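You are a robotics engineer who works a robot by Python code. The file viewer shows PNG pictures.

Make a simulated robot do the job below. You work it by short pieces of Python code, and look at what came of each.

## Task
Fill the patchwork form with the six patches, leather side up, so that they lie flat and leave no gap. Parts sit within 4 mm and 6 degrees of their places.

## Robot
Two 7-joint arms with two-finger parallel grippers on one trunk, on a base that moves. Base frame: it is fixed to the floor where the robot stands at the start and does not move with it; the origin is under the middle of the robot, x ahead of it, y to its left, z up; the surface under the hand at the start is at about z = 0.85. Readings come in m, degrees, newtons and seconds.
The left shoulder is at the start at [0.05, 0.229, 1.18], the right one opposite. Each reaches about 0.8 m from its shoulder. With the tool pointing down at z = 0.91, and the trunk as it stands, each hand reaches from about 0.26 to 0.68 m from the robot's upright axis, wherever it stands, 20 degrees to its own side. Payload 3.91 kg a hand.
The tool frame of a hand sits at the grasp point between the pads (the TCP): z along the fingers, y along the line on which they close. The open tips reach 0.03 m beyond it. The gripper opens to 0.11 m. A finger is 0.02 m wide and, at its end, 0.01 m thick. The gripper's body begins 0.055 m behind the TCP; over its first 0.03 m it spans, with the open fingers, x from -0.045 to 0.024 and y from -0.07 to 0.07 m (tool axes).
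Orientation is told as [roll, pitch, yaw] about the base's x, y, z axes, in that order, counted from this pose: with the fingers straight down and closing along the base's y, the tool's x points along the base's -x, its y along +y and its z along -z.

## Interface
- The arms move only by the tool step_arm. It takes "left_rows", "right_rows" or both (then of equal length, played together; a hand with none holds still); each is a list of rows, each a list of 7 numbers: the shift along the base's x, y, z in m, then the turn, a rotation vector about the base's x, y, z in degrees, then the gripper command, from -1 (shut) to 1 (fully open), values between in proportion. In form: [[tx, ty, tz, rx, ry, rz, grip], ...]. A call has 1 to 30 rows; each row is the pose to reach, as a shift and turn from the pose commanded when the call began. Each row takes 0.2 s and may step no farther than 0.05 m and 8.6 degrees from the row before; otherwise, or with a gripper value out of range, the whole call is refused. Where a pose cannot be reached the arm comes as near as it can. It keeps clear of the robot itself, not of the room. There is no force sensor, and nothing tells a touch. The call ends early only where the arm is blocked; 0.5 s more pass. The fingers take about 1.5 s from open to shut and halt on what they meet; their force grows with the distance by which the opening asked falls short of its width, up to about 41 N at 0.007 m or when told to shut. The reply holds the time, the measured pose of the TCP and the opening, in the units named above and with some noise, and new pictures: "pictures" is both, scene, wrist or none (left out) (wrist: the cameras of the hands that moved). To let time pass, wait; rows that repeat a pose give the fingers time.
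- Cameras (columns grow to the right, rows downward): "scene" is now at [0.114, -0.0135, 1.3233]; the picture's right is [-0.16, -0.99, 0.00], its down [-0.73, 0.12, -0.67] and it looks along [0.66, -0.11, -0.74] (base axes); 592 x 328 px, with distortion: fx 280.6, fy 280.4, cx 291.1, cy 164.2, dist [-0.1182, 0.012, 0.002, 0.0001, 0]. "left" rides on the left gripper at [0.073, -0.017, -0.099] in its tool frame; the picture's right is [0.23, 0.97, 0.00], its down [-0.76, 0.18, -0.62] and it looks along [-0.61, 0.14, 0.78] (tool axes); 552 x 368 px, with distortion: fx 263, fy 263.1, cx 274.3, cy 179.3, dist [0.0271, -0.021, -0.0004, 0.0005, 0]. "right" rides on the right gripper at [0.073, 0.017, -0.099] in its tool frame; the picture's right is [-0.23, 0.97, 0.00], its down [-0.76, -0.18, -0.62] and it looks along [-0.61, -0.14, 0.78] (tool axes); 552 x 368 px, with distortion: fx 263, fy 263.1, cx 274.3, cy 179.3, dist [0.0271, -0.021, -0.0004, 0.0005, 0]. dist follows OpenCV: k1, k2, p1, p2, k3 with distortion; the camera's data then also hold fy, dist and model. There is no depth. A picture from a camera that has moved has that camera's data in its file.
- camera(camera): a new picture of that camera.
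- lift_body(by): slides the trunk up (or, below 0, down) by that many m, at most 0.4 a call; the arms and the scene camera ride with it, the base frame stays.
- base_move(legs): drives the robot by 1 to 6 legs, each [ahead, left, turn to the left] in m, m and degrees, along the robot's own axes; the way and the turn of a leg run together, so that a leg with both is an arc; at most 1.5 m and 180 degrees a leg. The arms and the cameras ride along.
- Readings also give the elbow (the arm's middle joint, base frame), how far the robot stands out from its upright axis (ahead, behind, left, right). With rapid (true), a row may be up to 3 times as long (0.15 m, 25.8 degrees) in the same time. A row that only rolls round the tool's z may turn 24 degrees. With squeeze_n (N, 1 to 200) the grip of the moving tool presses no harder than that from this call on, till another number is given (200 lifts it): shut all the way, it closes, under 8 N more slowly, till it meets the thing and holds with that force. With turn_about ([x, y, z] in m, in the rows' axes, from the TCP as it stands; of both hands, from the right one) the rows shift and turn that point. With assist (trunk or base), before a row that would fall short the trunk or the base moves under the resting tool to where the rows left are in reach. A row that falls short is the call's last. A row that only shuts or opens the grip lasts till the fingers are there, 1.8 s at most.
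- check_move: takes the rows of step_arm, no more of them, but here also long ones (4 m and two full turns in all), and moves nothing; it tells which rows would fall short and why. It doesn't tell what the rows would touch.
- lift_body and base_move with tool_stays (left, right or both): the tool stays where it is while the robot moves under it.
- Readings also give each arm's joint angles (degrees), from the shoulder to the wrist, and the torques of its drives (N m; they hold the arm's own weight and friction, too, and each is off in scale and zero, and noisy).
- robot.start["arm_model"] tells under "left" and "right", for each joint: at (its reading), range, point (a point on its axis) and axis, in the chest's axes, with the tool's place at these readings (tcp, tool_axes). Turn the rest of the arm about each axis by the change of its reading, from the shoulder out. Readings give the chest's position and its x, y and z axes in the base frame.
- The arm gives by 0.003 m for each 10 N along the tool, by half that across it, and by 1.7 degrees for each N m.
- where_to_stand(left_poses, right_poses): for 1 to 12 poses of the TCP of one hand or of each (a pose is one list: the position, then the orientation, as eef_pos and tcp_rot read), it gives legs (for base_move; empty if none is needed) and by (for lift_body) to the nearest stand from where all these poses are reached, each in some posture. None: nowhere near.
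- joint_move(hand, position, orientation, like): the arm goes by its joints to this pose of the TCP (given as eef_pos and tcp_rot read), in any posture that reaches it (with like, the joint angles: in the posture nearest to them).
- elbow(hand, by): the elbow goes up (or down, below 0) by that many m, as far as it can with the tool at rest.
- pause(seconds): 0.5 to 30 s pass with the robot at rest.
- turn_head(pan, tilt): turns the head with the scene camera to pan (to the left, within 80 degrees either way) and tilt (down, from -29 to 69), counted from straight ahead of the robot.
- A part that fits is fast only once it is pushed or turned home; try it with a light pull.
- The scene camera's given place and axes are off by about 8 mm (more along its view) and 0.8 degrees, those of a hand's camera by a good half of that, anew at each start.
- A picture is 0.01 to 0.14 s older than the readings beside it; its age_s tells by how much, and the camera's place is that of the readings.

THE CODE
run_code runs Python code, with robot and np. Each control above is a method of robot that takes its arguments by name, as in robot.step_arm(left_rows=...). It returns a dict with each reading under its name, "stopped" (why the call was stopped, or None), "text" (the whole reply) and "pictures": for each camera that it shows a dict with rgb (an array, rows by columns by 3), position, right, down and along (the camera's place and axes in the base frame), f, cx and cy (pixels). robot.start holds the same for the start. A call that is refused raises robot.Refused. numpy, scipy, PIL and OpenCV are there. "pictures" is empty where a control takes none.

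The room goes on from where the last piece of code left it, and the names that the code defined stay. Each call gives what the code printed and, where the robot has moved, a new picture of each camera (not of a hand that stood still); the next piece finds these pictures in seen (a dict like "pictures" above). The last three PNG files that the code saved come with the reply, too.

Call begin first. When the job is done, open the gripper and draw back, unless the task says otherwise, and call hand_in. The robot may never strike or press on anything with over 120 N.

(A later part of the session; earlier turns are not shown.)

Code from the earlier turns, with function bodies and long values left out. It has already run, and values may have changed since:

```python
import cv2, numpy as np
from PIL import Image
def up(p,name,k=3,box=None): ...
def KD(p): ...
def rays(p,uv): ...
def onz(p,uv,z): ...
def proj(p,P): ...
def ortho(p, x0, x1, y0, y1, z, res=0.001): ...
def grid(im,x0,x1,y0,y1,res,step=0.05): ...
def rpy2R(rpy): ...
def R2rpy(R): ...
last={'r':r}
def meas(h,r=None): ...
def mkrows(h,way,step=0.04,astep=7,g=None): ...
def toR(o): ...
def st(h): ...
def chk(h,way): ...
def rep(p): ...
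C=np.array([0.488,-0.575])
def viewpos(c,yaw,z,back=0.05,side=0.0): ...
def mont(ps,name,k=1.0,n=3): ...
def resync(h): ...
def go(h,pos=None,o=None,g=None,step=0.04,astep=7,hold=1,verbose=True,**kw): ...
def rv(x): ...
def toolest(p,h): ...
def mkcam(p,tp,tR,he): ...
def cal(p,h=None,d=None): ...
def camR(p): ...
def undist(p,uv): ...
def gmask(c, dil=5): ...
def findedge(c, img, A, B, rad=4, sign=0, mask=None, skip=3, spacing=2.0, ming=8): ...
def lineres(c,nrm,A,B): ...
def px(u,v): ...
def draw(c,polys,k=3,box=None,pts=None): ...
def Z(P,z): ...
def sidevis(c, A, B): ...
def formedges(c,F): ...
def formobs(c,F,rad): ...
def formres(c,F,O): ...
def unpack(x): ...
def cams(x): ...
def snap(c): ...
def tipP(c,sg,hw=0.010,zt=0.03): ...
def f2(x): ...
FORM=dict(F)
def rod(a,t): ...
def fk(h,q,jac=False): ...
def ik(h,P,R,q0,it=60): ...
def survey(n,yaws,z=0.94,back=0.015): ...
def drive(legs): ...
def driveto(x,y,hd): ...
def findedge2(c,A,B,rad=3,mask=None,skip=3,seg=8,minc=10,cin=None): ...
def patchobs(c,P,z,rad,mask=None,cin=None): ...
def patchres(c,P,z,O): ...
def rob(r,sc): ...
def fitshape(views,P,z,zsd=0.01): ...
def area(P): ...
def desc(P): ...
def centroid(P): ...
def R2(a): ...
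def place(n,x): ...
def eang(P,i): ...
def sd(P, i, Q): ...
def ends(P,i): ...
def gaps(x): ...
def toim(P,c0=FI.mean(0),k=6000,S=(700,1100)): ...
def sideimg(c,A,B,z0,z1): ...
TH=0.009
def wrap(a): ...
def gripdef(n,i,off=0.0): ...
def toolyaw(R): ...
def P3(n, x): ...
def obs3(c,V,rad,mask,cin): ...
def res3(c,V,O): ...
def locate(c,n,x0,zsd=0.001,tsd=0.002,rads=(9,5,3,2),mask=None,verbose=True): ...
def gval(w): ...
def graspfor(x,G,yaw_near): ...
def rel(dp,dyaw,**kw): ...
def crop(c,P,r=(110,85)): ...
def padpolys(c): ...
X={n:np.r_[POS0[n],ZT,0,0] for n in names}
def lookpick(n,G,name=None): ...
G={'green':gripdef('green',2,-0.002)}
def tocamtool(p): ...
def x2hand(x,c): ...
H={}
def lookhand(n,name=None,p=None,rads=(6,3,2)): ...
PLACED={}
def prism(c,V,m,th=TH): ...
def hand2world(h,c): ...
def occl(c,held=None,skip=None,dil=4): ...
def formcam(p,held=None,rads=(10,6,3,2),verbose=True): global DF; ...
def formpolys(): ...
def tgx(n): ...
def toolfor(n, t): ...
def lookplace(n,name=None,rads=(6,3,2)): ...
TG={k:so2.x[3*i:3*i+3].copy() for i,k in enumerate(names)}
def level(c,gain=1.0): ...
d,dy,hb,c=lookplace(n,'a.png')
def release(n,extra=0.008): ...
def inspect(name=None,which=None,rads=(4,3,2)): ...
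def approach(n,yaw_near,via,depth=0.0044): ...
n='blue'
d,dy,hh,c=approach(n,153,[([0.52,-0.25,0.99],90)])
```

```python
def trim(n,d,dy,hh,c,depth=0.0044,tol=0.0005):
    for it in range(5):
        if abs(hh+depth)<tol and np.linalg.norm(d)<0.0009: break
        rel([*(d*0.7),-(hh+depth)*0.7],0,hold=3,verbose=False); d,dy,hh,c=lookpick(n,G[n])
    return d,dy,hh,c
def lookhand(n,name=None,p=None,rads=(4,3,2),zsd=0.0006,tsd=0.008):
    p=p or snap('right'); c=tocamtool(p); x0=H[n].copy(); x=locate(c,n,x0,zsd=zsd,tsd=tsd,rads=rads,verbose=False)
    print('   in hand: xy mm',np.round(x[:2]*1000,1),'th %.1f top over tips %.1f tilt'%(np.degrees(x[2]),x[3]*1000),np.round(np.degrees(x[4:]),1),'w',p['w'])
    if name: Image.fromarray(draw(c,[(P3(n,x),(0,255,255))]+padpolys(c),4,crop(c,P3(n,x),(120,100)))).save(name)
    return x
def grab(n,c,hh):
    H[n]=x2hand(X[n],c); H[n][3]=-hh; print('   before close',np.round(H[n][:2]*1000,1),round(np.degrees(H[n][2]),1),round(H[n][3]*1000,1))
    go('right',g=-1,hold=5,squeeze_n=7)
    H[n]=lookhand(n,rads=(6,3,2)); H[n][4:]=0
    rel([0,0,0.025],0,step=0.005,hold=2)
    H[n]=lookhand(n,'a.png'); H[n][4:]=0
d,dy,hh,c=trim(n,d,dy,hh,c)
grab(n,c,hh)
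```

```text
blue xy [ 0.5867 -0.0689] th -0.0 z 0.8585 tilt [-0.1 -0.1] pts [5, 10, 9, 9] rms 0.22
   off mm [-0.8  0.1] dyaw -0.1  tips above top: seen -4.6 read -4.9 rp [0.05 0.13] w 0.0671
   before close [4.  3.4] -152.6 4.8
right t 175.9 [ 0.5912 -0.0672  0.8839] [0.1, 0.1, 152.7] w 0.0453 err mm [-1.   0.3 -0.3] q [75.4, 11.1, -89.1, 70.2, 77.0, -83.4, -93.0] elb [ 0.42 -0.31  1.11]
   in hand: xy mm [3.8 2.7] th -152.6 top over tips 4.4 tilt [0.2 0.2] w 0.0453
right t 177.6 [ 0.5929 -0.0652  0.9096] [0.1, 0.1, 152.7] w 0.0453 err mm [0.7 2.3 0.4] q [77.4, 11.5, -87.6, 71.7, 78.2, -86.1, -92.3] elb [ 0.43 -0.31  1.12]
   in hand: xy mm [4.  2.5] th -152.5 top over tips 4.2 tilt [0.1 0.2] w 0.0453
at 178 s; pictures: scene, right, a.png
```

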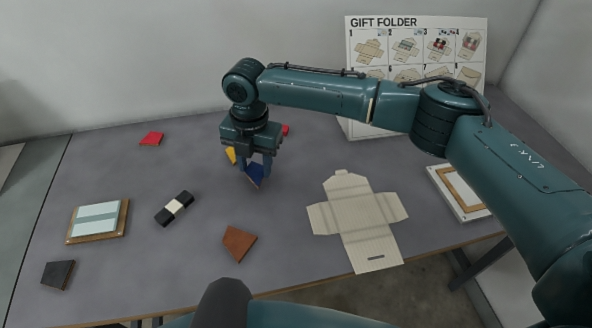

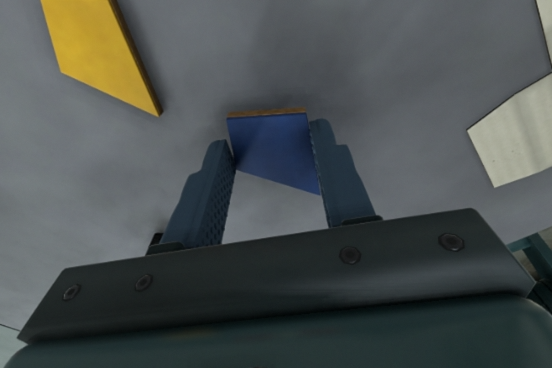

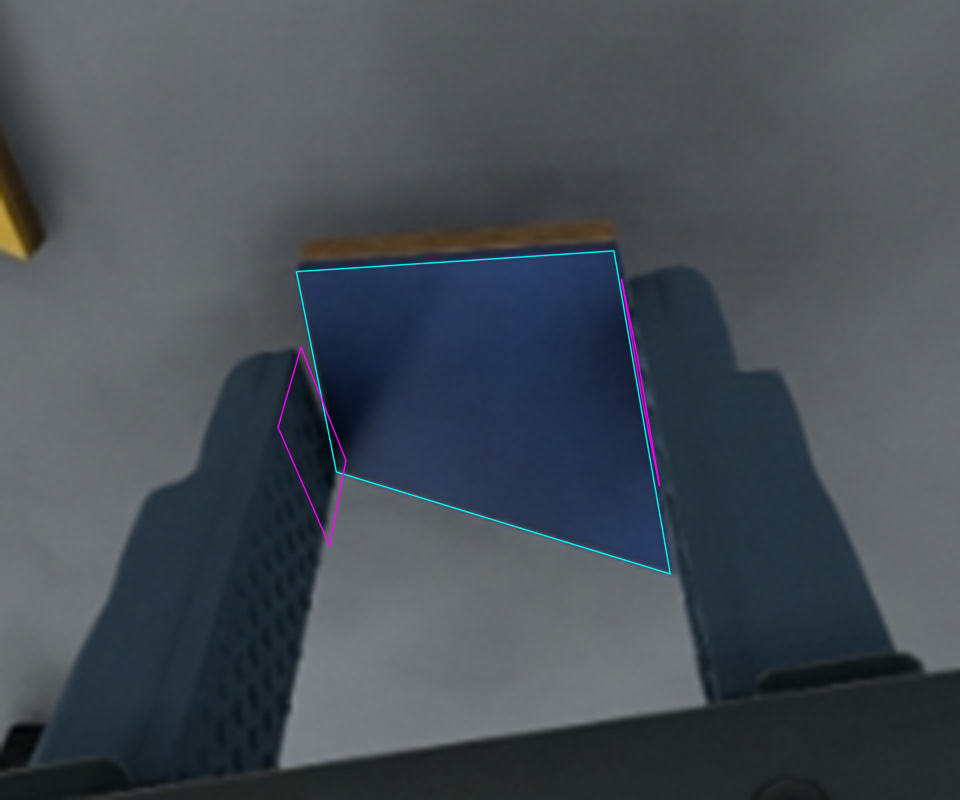

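```python
def settle(n,h,tol=0.0005,its=5,name=None,first=None,gain=0.7):
    d,dy,hb,c=first or lookplace(n)
    for it in range(its):
        if np.linalg.norm(d)<tol and abs(dy)<0.35 and abs(hb-h)<0.0008: break
        big=abs(hb-h)>0.003 or np.linalg.norm(d)>0.002
        rel([*(d*(1 if big else gain)),-(hb-h)*(1 if big else gain)],dy*gain,step=0.005,hold=3,verbose=False)
        d,dy,hb,c=lookplace(n)
    if name: show(n,c,name)
    return d,dy,hb,c
def show(n,c,name):
    x=hand2world(H[n],c); pol=formpolys()[:1]+[(P3(n,x),(0,255,255))]+[(P3(k,v),(255,255,255)) for k,v in PLACED.items()]+padpolys(c)
    b=crop(c,P3(n,x),(110,90)); Image.fromarray(np.hstack([draw(c,pol,4,b),draw(c,[],4,b)])).save(name)
def bring(n,via,wrapyaw=None):
    pt,yw=toolfor(n,TG[n]); zc=FORM['zp']+TH-H[n][3]+0.03; print(pt,yw)
    t=chk('right',via+[([*pt,0.98],yw),([*pt,zc],yw)]); print(t); assert 'every row' in t
    for p_,y_ in via: go('right',p_,y_,step=0.03,astep=6,verbose=False)
    go('right',[*pt,0.98],yw,step=0.03,astep=6,verbose=False); go('right',[*pt,zc+0.035],yw,step=0.015,hold=2)
    r=lookplace(n,None,(12,8,4,2))
    return settle(n,0.012,name='a.png',first=r)
rel([0,0,0.07],0,step=0.02,verbose=False)
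res=bring(n,[([0.52,-0.28,0.99],85)])
```

```text
[ 0.45770273 -0.62716546] 11.19859076079257
every row is in reach
right t 186.1 [ 0.4574 -0.6264  0.9313] [-0.3, 0.4, 11.1] w 0.0453 err mm [-0.3  0.8  0.4] q [69.5, 85.9, -80.5, 81.1, 89.9, -79.1, -16.1] elb [ 0.17 -0.58  1.18]
   form fit: d mm [-0.3 -0.5  0.1] deg [ 0.01 -0.07  0.01] pts [51, 0, 0, 11, 30, 74, 2, 13, 21, 41, 0, 19, 23, 50] med 0.22 rms 0.36
   off mm [1.15 0.26] dyaw 0.02 corner err max 1.17 | bottom over floor 36.1 tips over floor 41.0 rp [-0.34  0.27]
   form fit: d mm [-0.2 -0.6 -0.8] deg [ 0.09  0.03 -0.05] pts [50, 0, 0, 10, 34, 85, 4, 13, 0, 39, 0, 22, 0, 32] med 0.23 rms 0.42
   off mm [-1.3  -0.15] dyaw 0.02 corner err max 1.32 | bottom over floor 11.3 tips over floor 16.1 rp [0.2  0.04]
   form fit: d mm [ 0.1  0.3 -0.1] deg [ 0.11 -0.02 -0.01] pts [50, 0, 0, 6, 33, 84, 5, 13, 0, 37, 0, 21, 0, 32] med 0.21 rms 0.43
   off mm [ 0.86 -0.43] dyaw 0.03 corner err max 0.96 | bottom over floor 11.4 tips over floor 16.2 rp [0.23 0.07]
   form fit: d mm [-0.3 -0.9 -0.6] deg [0.1  0.02 0.  ] pts [47, 0, 0, 8, 33, 84, 5, 13, 0, 38, 0, 21, 0, 32] med 0.21 rms 0.43
   off mm [-0.24 -0.29] dyaw 0.02 corner err max 0.38 | bottom over floor 11.4 tips over floor 16.2 rp [0.2  0.04]
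at 190 s; pictures: scene, right, a.png
```

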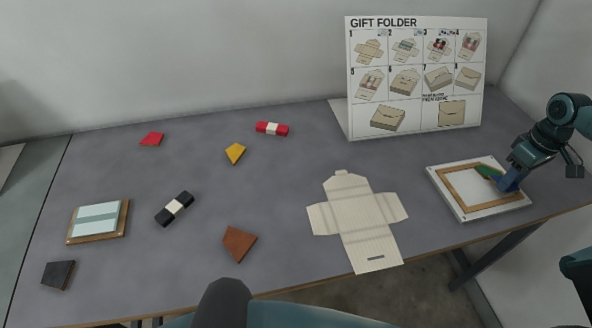

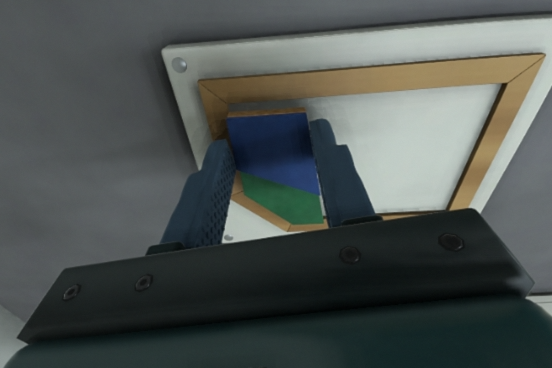

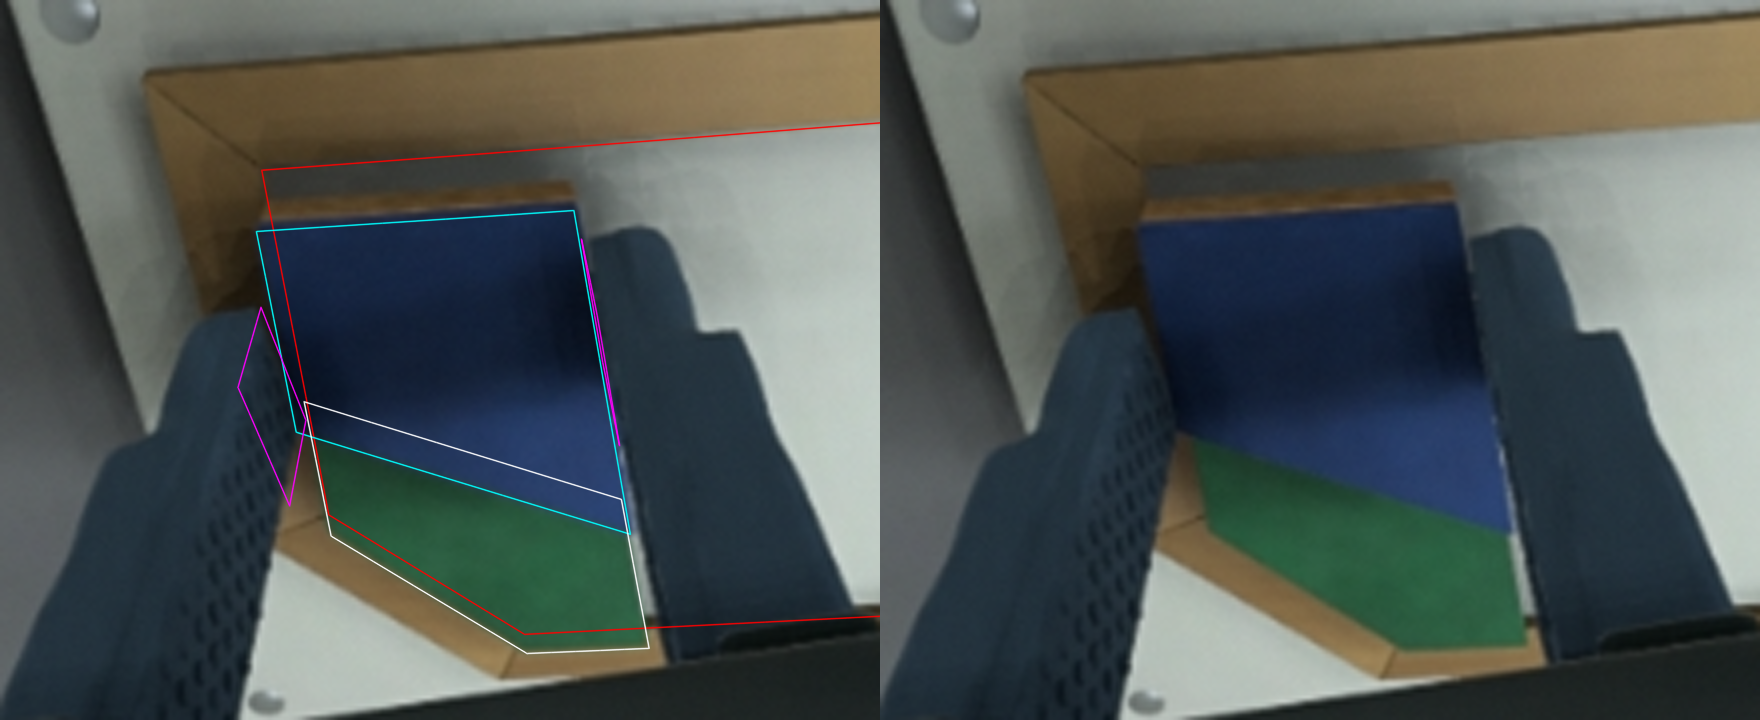

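```python
res=settle(n,0.005,first=res); lookhand(n)
d,dy,hb,c=res
assert np.linalg.norm(d)<0.0008
rel([*(d*0.5),-(hb-0.0008)],0,step=0.002,hold=3)
d,dy,hb,c=res=lookplace(n); show(n,c,'a.png'); lookhand(n)
```

```text
form fit: d mm [-0.6 -0.4 -0.7] deg [ 0.11 -0.02  0.01] pts [48, 0, 0, 0, 31, 87, 4, 11, 0, 34, 0, 20, 0, 26] med 0.20 rms 0.42
   off mm [ 0.12 -0.32] dyaw 0.01 corner err max 0.32 | bottom over floor 5.1 tips over floor 9.9 rp [0.25 0.05]
   in hand: xy mm [2.9 2.7] th -152.9 top over tips 5.1 tilt [-0.5 -0.7] w 0.0453
right t 192.0 [ 0.4589 -0.6278  0.8972] [0.1, 0.1, 11.2] w 0.0453 err mm [ 0.5 -0.   0.3] q [65.7, 83.9, -82.2, 78.5, 90.9, -73.6, -17.1] elb [ 0.18 -0.58  1.17]
   form fit: d mm [-0.1 -0.2 -0.3] deg [ 0.09 -0.05 -0.01] pts [49, 0, 0, 0, 30, 87, 1, 11, 0, 29, 0, 20, 0, 21] med 0.21 rms 0.42
   off mm [-0.82  0.74] dyaw 0.02 corner err max 1.14 | bottom over floor 0.9 tips over floor 5.7 rp [0.2  0.03]
   in hand: xy mm [3.5 2.5] th -153.0 top over tips 4.6 tilt [-0.3 -0.2] w 0.0453
at 192 s; pictures: scene, right, a.png
```

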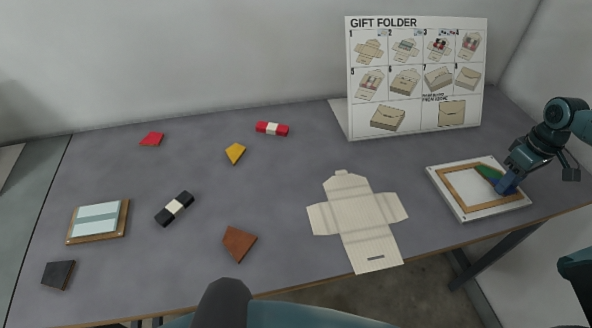

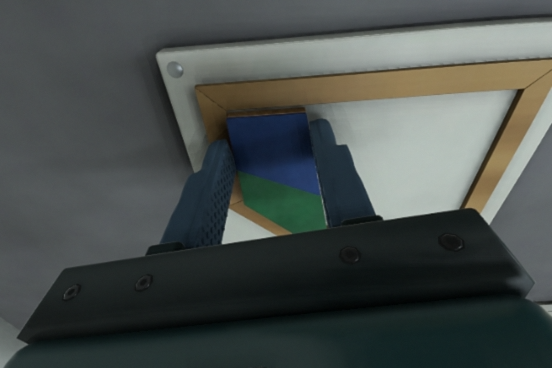

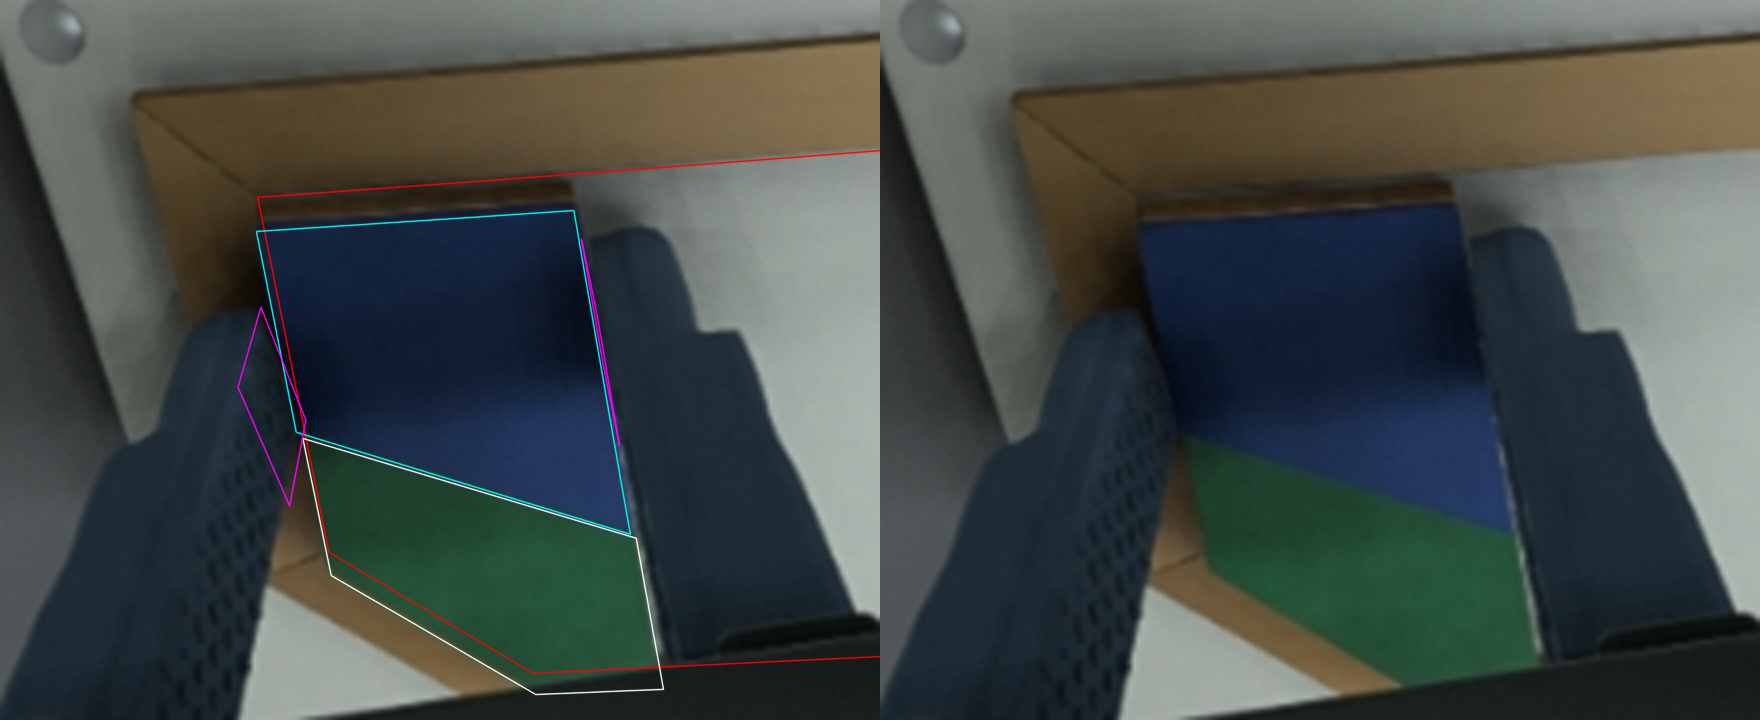

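```python
rel([*(d*0.55),-0.0002],0,hold=3,verbose=False); res=lookplace(n)
release(n)
rel([0,0,0.03],0,step=0.006)
go('right',viewpos(C,20,0.95,0.035,0.0),20,g=1,hold=4)
c=inspect('a.png'); up(c,'b.png',4,crop(c,Z(FORM['inner'],0.865),(190,125)))
```

```text
form fit: d mm [ 0.8  0.1 -0.5] deg [ 0.08 -0.05 -0.03] pts [47, 0, 0, 0, 30, 87, 0, 11, 0, 29, 0, 20, 0, 20] med 0.21 rms 0.41
   off mm [0.32 0.69] dyaw 0.04 corner err max 0.79 | bottom over floor 0.9 tips over floor 5.7 rp [0.21 0.03]
right t 194.3 [ 0.4569 -0.6276  0.8975] [0.1, 0.1, 11.2] w 0.0532 err mm [-1.  -0.3  0.8] q [65.6, 84.1, -82.2, 78.7, 90.9, -73.5, -17.0] elb [ 0.17 -0.58  1.17]
right t 195.8 [ 0.4581 -0.6247  0.9278] [0.1, 0.0, 11.2] w 0.0532 err mm [0.2 2.6 1.1] q [68.0, 85.6, -79.6, 81.0, 90.3, -78.4, -16.1] elb [ 0.17 -0.58  1.18]
right t 197.1 [ 0.4553 -0.5872  0.9514] [-0.1, -0.1, 20.0] w 0.11 err mm [ 0.2 -0.2  1.4] q [69.3, 87.7, -77.4, 90.8, 89.1, -81.8, -17.0] elb [ 0.16 -0.58  1.19]
   form fit: d mm [-0.5  0.9  0.5] deg [0.   0.04 0.02] pts [36, 0, 0, 23, 13, 65, 23, 11, 33, 17, 0, 28, 47, 22] med 0.10 rms 0.18
   green xy [ 0.5054 -0.6191] th -119.9 z 0.8704 tilt [-0. -0.] pts [8, 3, 6, 2, 3] rms 0.35
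      vs target mm [ 0.2 -0.1] deg 0.1 top over floor 9.3
   blue xy [ 0.4603 -0.6237] th -141.2 z 0.8711 tilt [-0. -0.] pts [5, 8, 8, 7] rms 0.35
      vs target mm [-0.8  0.2] deg 0.2 top over floor 10.1
at 197 s; pictures: scene, right, a.png, b.png
```

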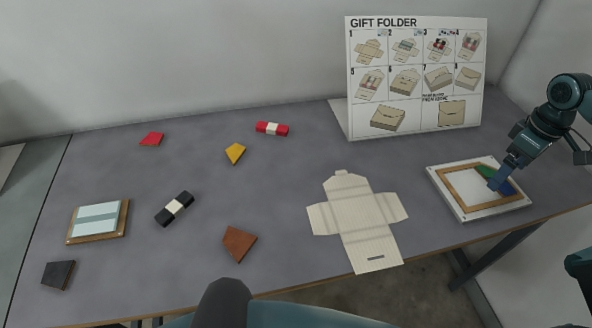

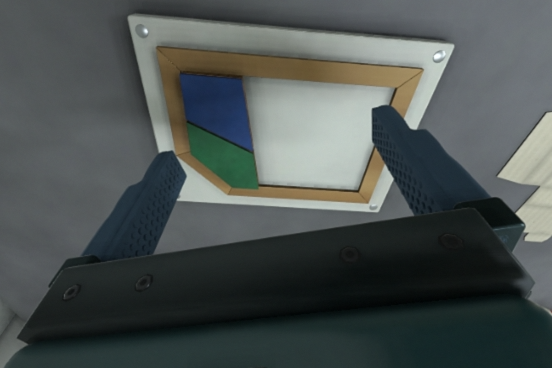

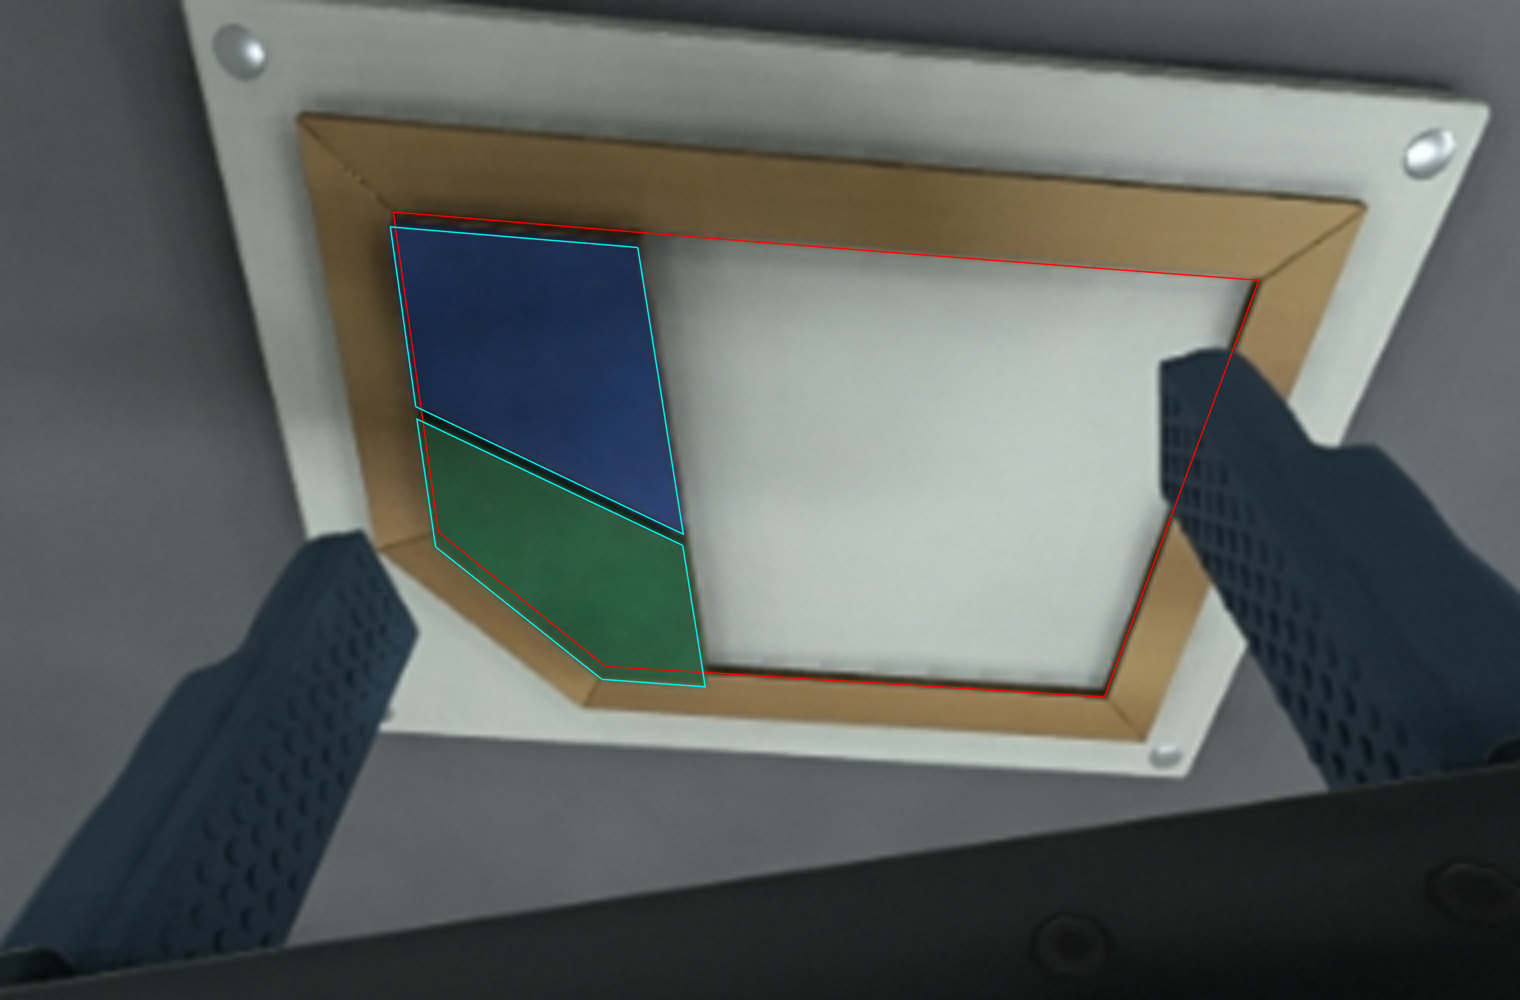

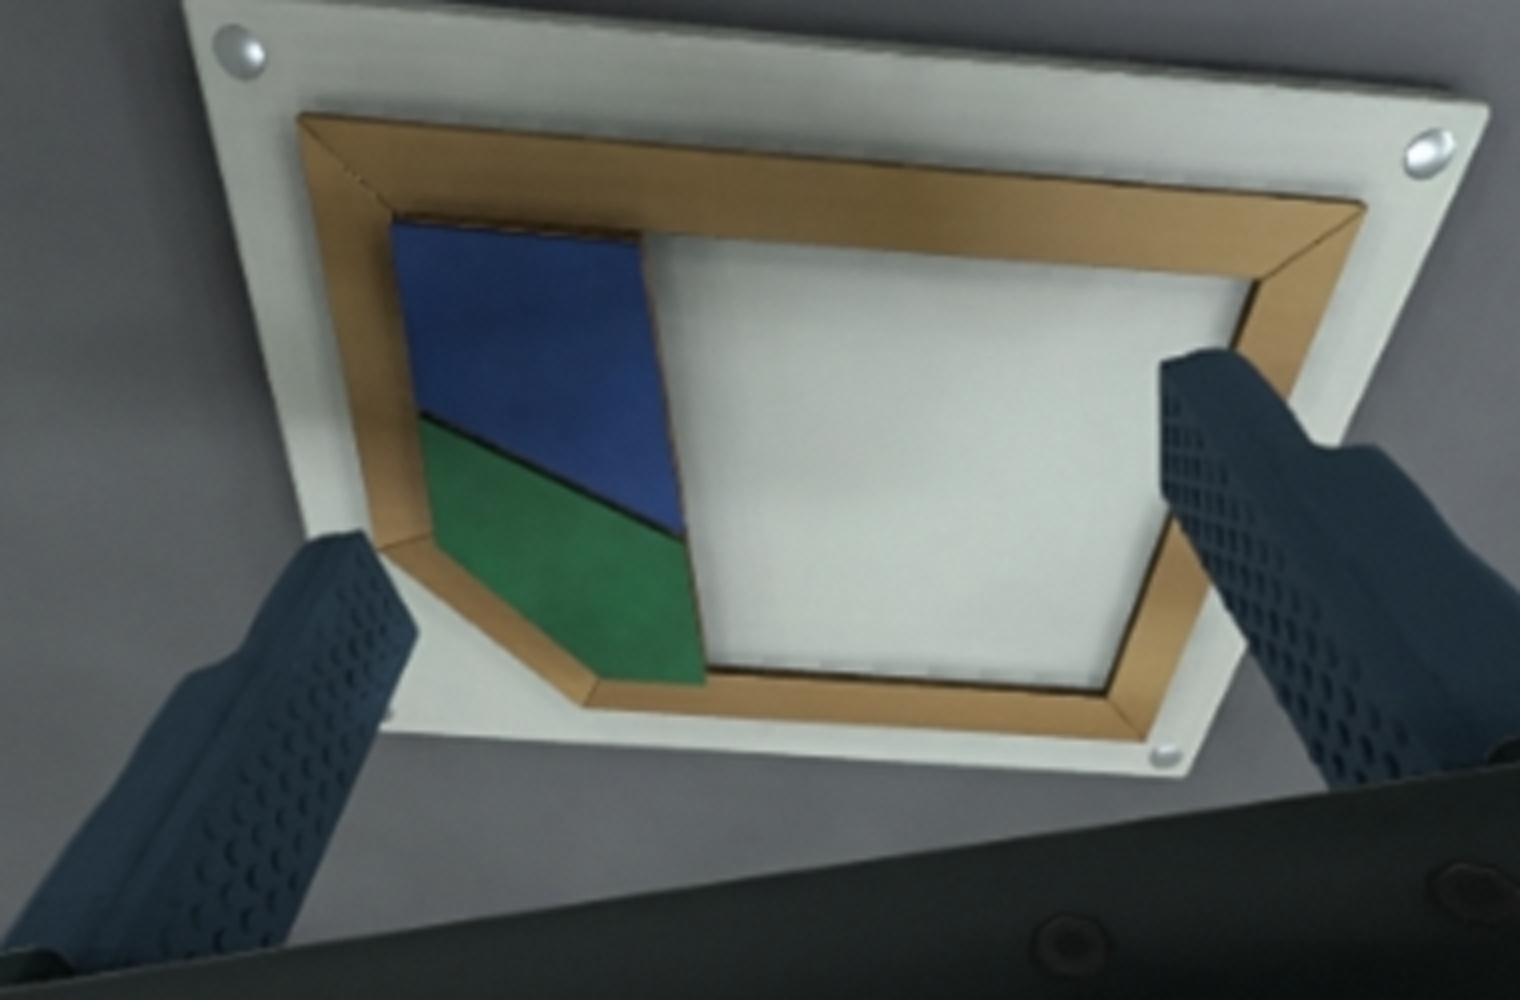

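```python
n='brown'; G[n]=gripdef(n,1,-0.004)
go('right',[0.46,-0.56,0.99],30,verbose=False)
d,dy,hh,c=approach(n,210,[([0.48,-0.28,0.99],120)])
d,dy,hh,c=trim(n,d,dy,hh,c)
```

```text
grasp [ 0.43776967 -0.0269356 ] 209.7065119239569
every row is in reach
right t 205.5 [ 0.4384 -0.0256  0.9258] [-0.3, 0.1, -150.3] w 0.0802 err mm [0.6 1.3 0.8] q [77.5, 13.7, -91.0, 104.6, 77.3, -89.0, -118.6] elb [ 0.42 -0.33  1.13]
   brown xy [ 0.4451 -0.0162] th 0.2 z 0.8584 tilt [-0.1 -0. ] pts [6, 8, 9, 12] rms 0.19
   off mm [-0.2 -0.7] dyaw 0.2  tips above top: seen 37.5 read 37.1 rp [-0.35  0.09] w 0.0802
right t 206.8 [ 0.4373 -0.0276  0.894 ] [-0.3, 0.1, -150.3] w 0.0802 err mm [-0.2  0.   0.3] q [74.5, 13.8, -93.7, 103.2, 73.7, -86.1, -119.4] elb [ 0.42 -0.33  1.11]
   brown xy [ 0.4445 -0.0164] th 0.3 z 0.8590 tilt [-0.2 -0. ] pts [7, 10, 10, 14] rms 0.19
   off mm [0.6 1. ] dyaw 0.3  tips above top: seen 4.9 read 5.1 rp [-0.27  0.09] w 0.0802
right t 207.9 [ 0.4372 -0.0258  0.8854] [-0.3, 0.1, -149.7] w 0.0802 err mm [-0.9  0.9  1.1] q [73.7, 13.2, -94.3, 102.3, 72.8, -85.4, -119.9] elb [ 0.42 -0.33  1.1 ]
   brown xy [ 0.4451 -0.0165] th 0.3 z 0.8589 tilt [-0.2 -0.1] pts [8, 10, 10, 13] rms 0.22
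   off mm [ 1.1 -1.5] dyaw -0.2  tips above top: seen -3.6 read -3.5 rp [-0.32  0.14] w 0.0802
   brown xy [ 0.4457 -0.0155] th 0.4 z 0.8590 tilt [-0.3 -0.1] pts [8, 10, 10, 15] rms 0.21
   off mm [ 0.4 -0.3] dyaw -0.1  tips above top: seen -4.8 read -4.6 rp [-0.23  0.08] w 0.0802
at 209 s; pictures: scene, right, a.png
```

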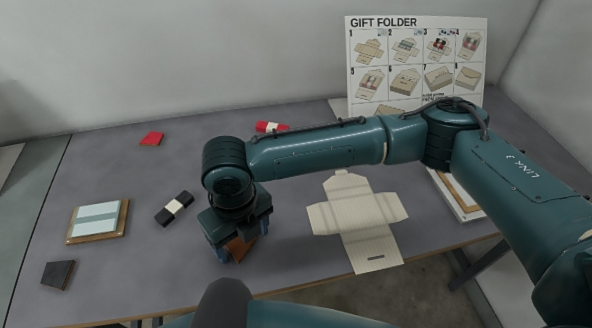

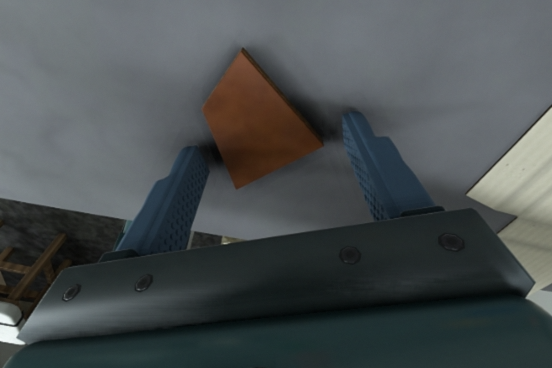

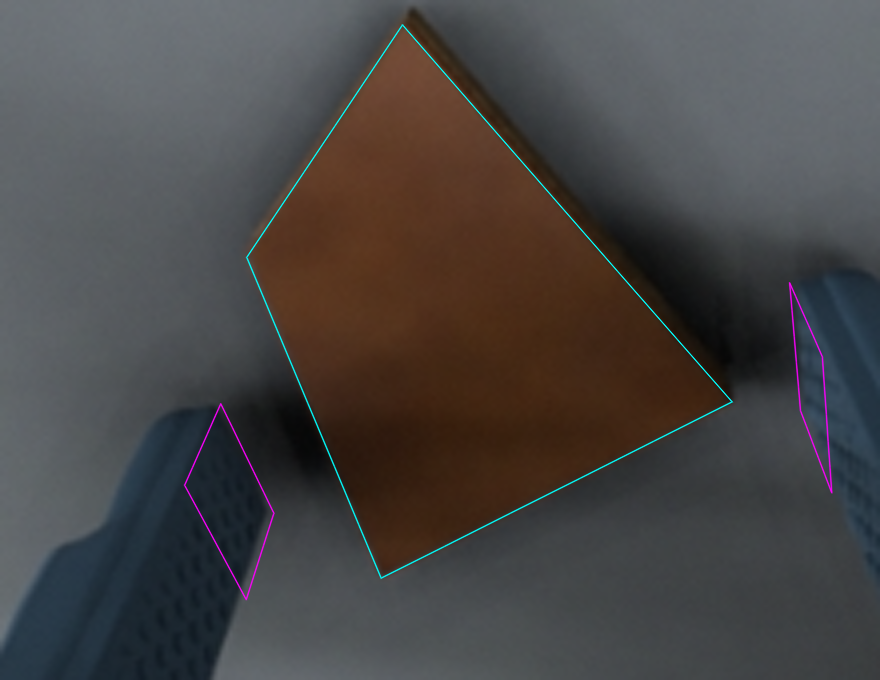

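```python
grab(n,c,hh)
```

```text
before close [-11.4  -5.3] 150.2 4.7
right t 211.8 [ 0.4385 -0.0255  0.8848] [-0.3, 0.1, -149.7] w 0.0569 err mm [-0.4  2.2  1.1] q [73.7, 13.4, -94.4, 102.3, 72.7, -85.3, -120.1] elb [ 0.42 -0.33  1.1 ]
   in hand: xy mm [-11.7  -5.8] th 150.1 top over tips 4.6 tilt [ 0.8 -0.4] w 0.0569
right t 213.5 [ 0.4395 -0.0269  0.9111] [-0.3, 0.1, -149.7] w 0.0569 err mm [0.6 0.8 2.4] q [75.8, 13.7, -92.2, 103.7, 75.3, -87.6, -119.7] elb [ 0.42 -0.33  1.12]
   in hand: xy mm [-11.5  -6. ] th 150.1 top over tips 4.2 tilt [ 0.8 -0.4] w 0.0569
at 214 s; pictures: scene, right, a.png
```

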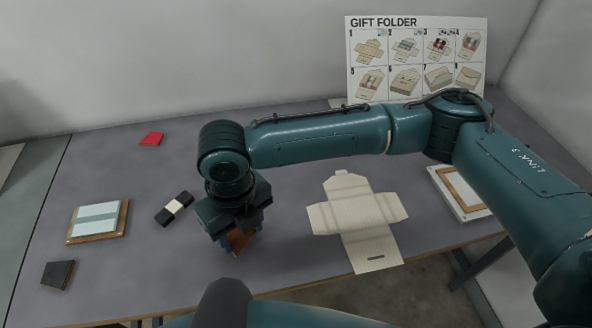

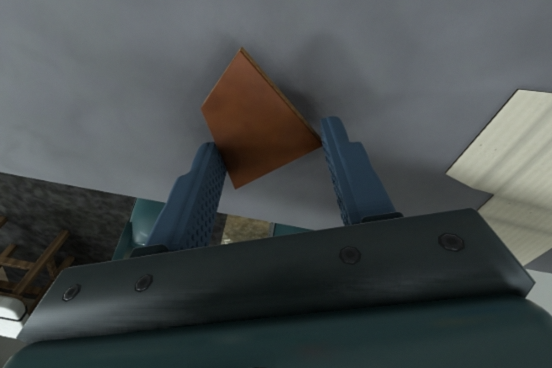

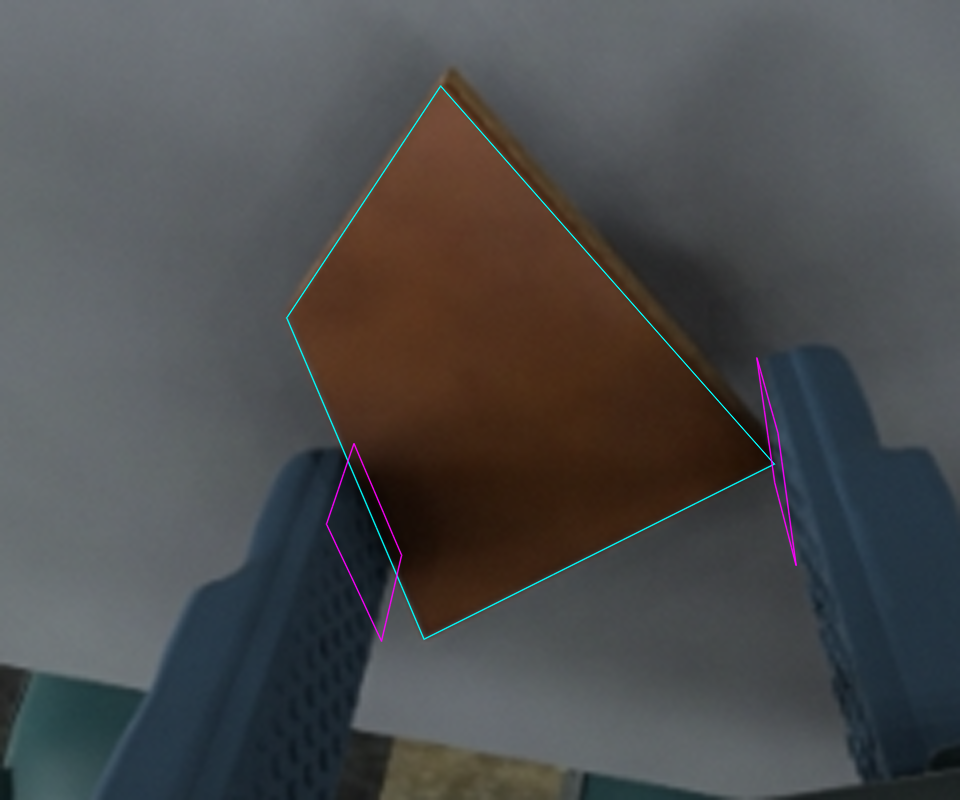

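```python
rel([0,0,0.07],0,step=0.02,verbose=False)
res=bring(n,[([0.48,-0.28,0.99],130)])
```

```text
[ 0.45863403 -0.55951546] 64.00562137987026
every row is in reach
right t 222.7 [ 0.4583 -0.5601  0.9311] [-0.3, 0.2, 64.2] w 0.0569 err mm [-0.3 -0.6  0.3] q [65.9, 86.1, -77.7, 94.4, 87.1, -78.3, -55.9] elb [ 0.16 -0.58  1.18]
   form fit: d mm [0.4 0.4 0. ] deg [-0.01 -0.04  0.1 ] pts [9, 0, 0, 13, 20, 43, 10, 23, 23, 22, 0, 28, 44, 22] med 0.14 rms 0.23
   off mm [-0.26  0.28] dyaw -0.26 corner err max 0.58 | bottom over floor 35.2 tips over floor 39.9 rp [-0.41  0.25]
   form fit: d mm [ 0.5  0.2 -0.5] deg [-0.05 -0.08  0.19] pts [0, 0, 0, 13, 22, 33, 13, 26, 20, 14, 0, 27, 37, 9] med 0.18 rms 0.29
   off mm [ 0.73 -1.29] dyaw -0.01 corner err max 1.50 | bottom over floor 11.7 tips over floor 16.5 rp [-0.1   0.04]
   form fit: d mm [ 0.5  0.2 -0.5] deg [-0.04 -0.08  0.18] pts [0, 0, 0, 13, 22, 34, 14, 25, 20, 14, 0, 27, 37, 9] med 0.18 rms 0.29
   off mm [ 0.81 -1.16] dyaw 0.01 corner err max 1.43 | bottom over floor 11.9 tips over floor 16.7 rp [-0.1   0.03]
   form fit: d mm [ 0.4  0.2 -1.4] deg [-0.06 -0.08  0.14] pts [2, 0, 0, 12, 22, 34, 14, 25, 18, 13, 0, 29, 38, 8] med 0.17 rms 0.29
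   off mm [-0.03  0.02] dyaw -0.00 corner err max 0.03 | bottom over floor 11.8 tips over floor 16.6 rp [-0.13  0.01]
at 226 s; pictures: scene, right, a.png
```

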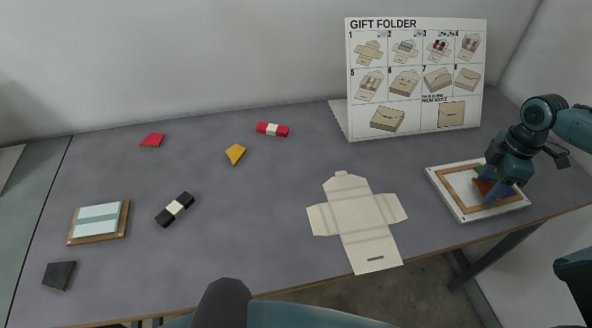

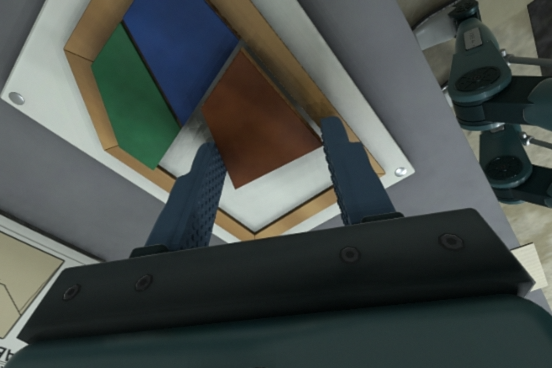

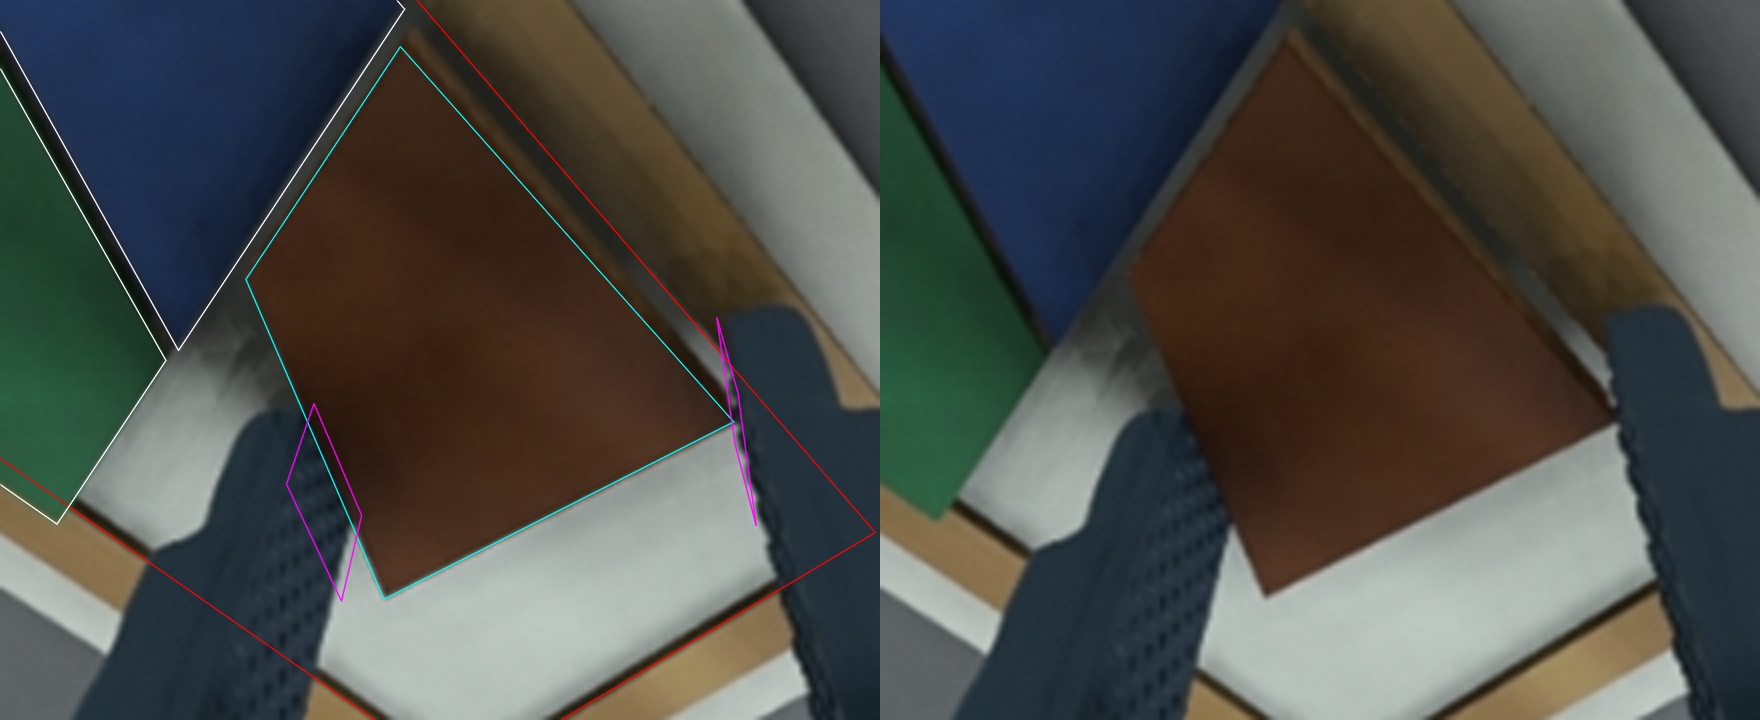

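```python
def setdown(n,res):
    res=settle(n,0.005,first=res); lookhand(n)
    d,dy,hb,c=res
    assert np.linalg.norm(d)<0.0008
    rel([*(d*0.5),-(hb-0.0008)],0,step=0.002,hold=3)
    d,dy,hb,c=res=lookplace(n); show(n,c,'a.png'); lookhand(n)
    return res
res=setdown(n,res)
```

```text
form fit: d mm [ 0.4 -0.4 -0.4] deg [-0.06 -0.12  0.16] pts [0, 0, 0, 12, 22, 34, 15, 26, 17, 9, 0, 20, 35, 3] med 0.15 rms 0.28
   off mm [-0.28 -1.01] dyaw -0.03 corner err max 1.07 | bottom over floor 5.0 tips over floor 9.8 rp [-0.15  0.03]
   form fit: d mm [-0.7  0.7 -0.3] deg [-0.06 -0.12  0.13] pts [0, 0, 0, 11, 20, 32, 16, 26, 16, 8, 0, 24, 36, 3] med 0.16 rms 0.28
   off mm [-0.04  0.56] dyaw -0.01 corner err max 0.56 | bottom over floor 5.1 tips over floor 9.9 rp [-0.14  0.04]
   form fit: d mm [-0.6  0.7 -0.4] deg [-0.06 -0.12  0.14] pts [0, 0, 0, 12, 20, 33, 15, 26, 16, 8, 0, 22, 36, 3] med 0.15 rms 0.28
   off mm [-0.17  0.1 ] dyaw -0.02 corner err max 0.21 | bottom over floor 4.6 tips over floor 9.4 rp [-0.14  0.04]
   in hand: xy mm [-11.2  -5.8] th 149.8 top over tips 4.2 tilt [0.2 0.3] w 0.0569
right t 230.3 [ 0.4579 -0.5607  0.8971] [0.0, 0.0, 63.9] w 0.0569 err mm [-1.2  0.5  0. ] q [62.5, 84.3, -79.4, 92.0, 86.7, -73.3, -56.1] elb [ 0.17 -0.58  1.17]
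   form fit: d mm [ 0.2  0.3 -0.6] deg [-0.06 -0.15  0.22] pts [0, 0, 0, 11, 18, 32, 16, 27, 15, 5, 0, 19, 35, 2] med 0.15 rms 0.27
   off mm [-0.09  0.83] dyaw -0.07 corner err max 0.87 | bottom over floor 0.8 tips over floor 5.6 rp [-0.13  0.02]
   in hand: xy mm [-11.3  -5.7] th 149.7 top over tips 4.3 tilt [0.  0.2] w 0.0569
at 230 s; pictures: scene, right, a.png
```

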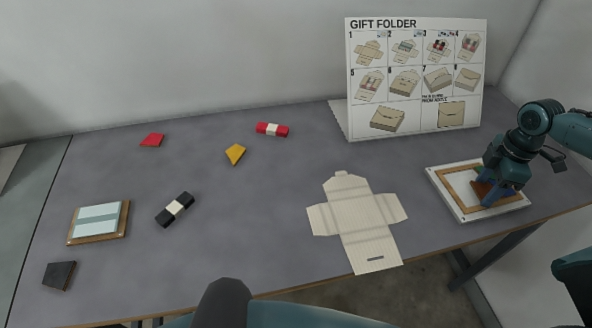

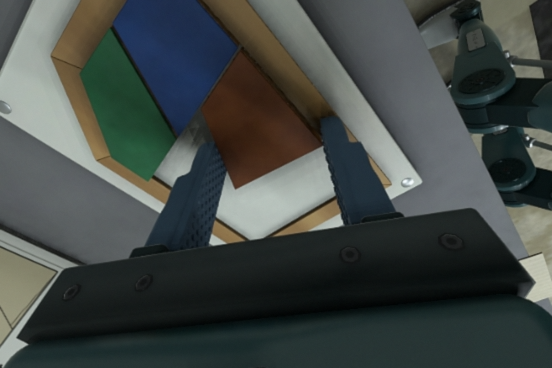

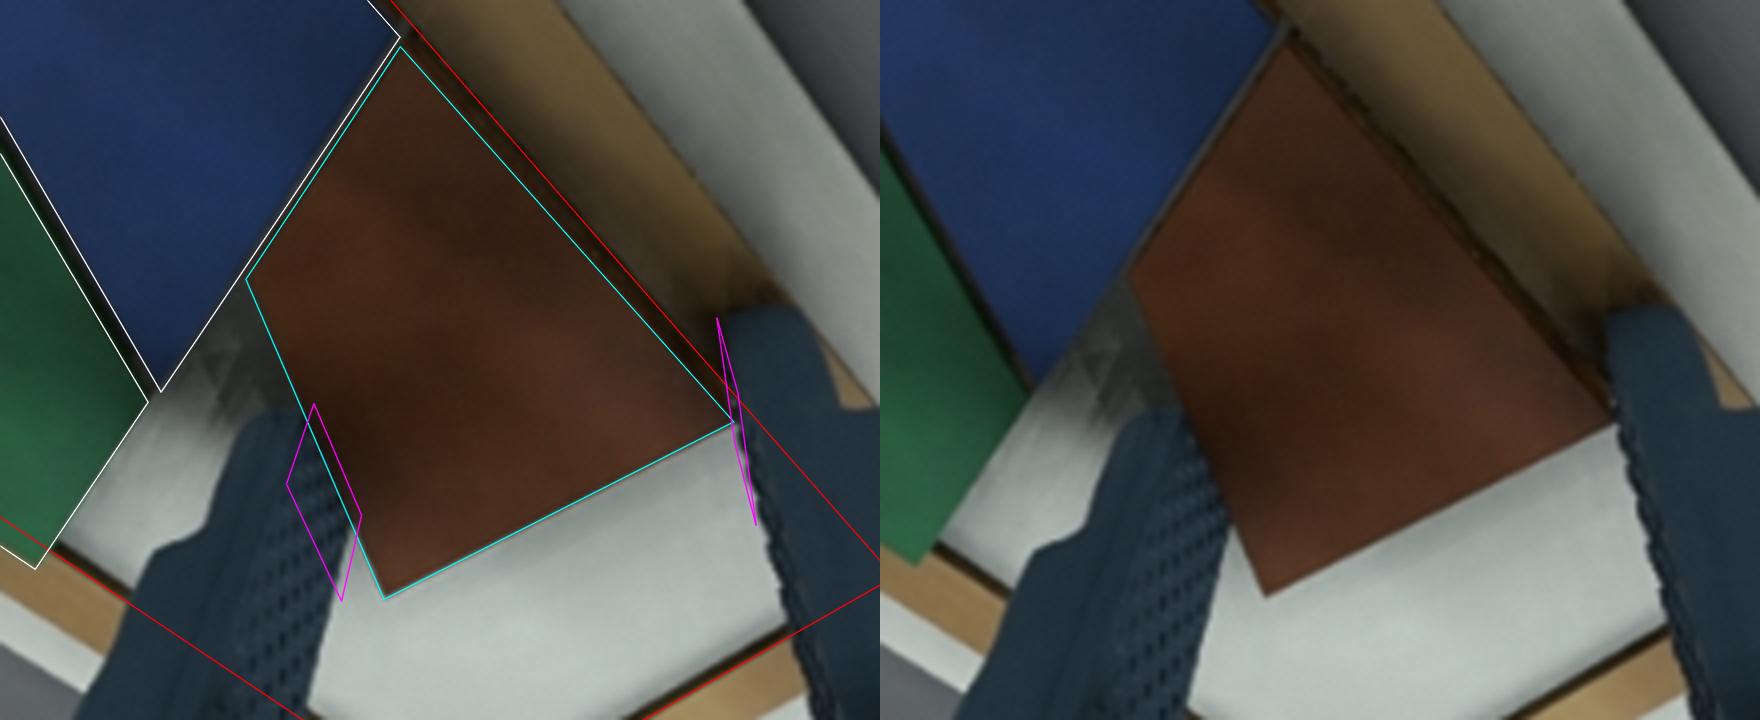

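```python
def finish(n):
    release(n)
    rel([0,0,0.03],0,step=0.006)
    go('right',viewpos(C,20,0.95,0.035,0.0),20,g=1,hold=4)
    c=inspect('a.png'); up(c,'b.png',4,crop(c,Z(FORM['inner'],0.865),(190,125))); return c
c=finish(n)
```

```text
right t 231.7 [ 0.4579 -0.5607  0.8971] [0.0, 0.0, 63.9] w 0.0653 err mm [-1.2  0.5  0. ] q [62.5, 84.3, -79.4, 92.0, 86.7, -73.3, -56.1] elb [ 0.17 -0.58  1.17]
right t 233.3 [ 0.4594 -0.5591  0.9281] [0.0, 0.0, 63.9] w 0.0653 err mm [0.3 2.1 1. ] q [64.7, 85.6, -76.9, 93.5, 87.3, -78.0, -56.0] elb [ 0.17 -0.58  1.18]
right t 235.6 [ 0.4548 -0.5869  0.9508] [0.0, 0.0, 20.0] w 0.11 err mm [-0.3  0.1  0.8] q [64.8, 87.5, -73.4, 90.6, 88.8, -81.4, -17.1] elb [ 0.16 -0.58  1.19]
   form fit: d mm [ 0.5  0.2 -0.1] deg [-0.02 -0.02  0.  ] pts [13, 0, 0, 23, 13, 65, 22, 11, 33, 18, 0, 28, 48, 22] med 0.09 rms 0.19
   green xy [ 0.5053 -0.6192] th -119.8 z 0.8704 tilt [ 0. -0.] pts [8, 3, 6, 2, 3] rms 0.36
      vs target mm [ 0.2 -0.1] deg 0.1 top over floor 9.3
   blue xy [ 0.4605 -0.624 ] th -141.3 z 0.8707 tilt [-0. -0.] pts [5, 8, 8, 7] rms 0.26
      vs target mm [-0.6 -0.1] deg 0.0 top over floor 9.7
   brown xy [ 0.4588 -0.5727] th -146.5 z 0.8703 tilt [-0.   0.1] pts [5, 7, 9, 11] rms 0.16
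      vs target mm [-0.1 -0.3] deg -0.5 top over floor 9.3
at 236 s; pictures: scene, right, a.png, b.png
```

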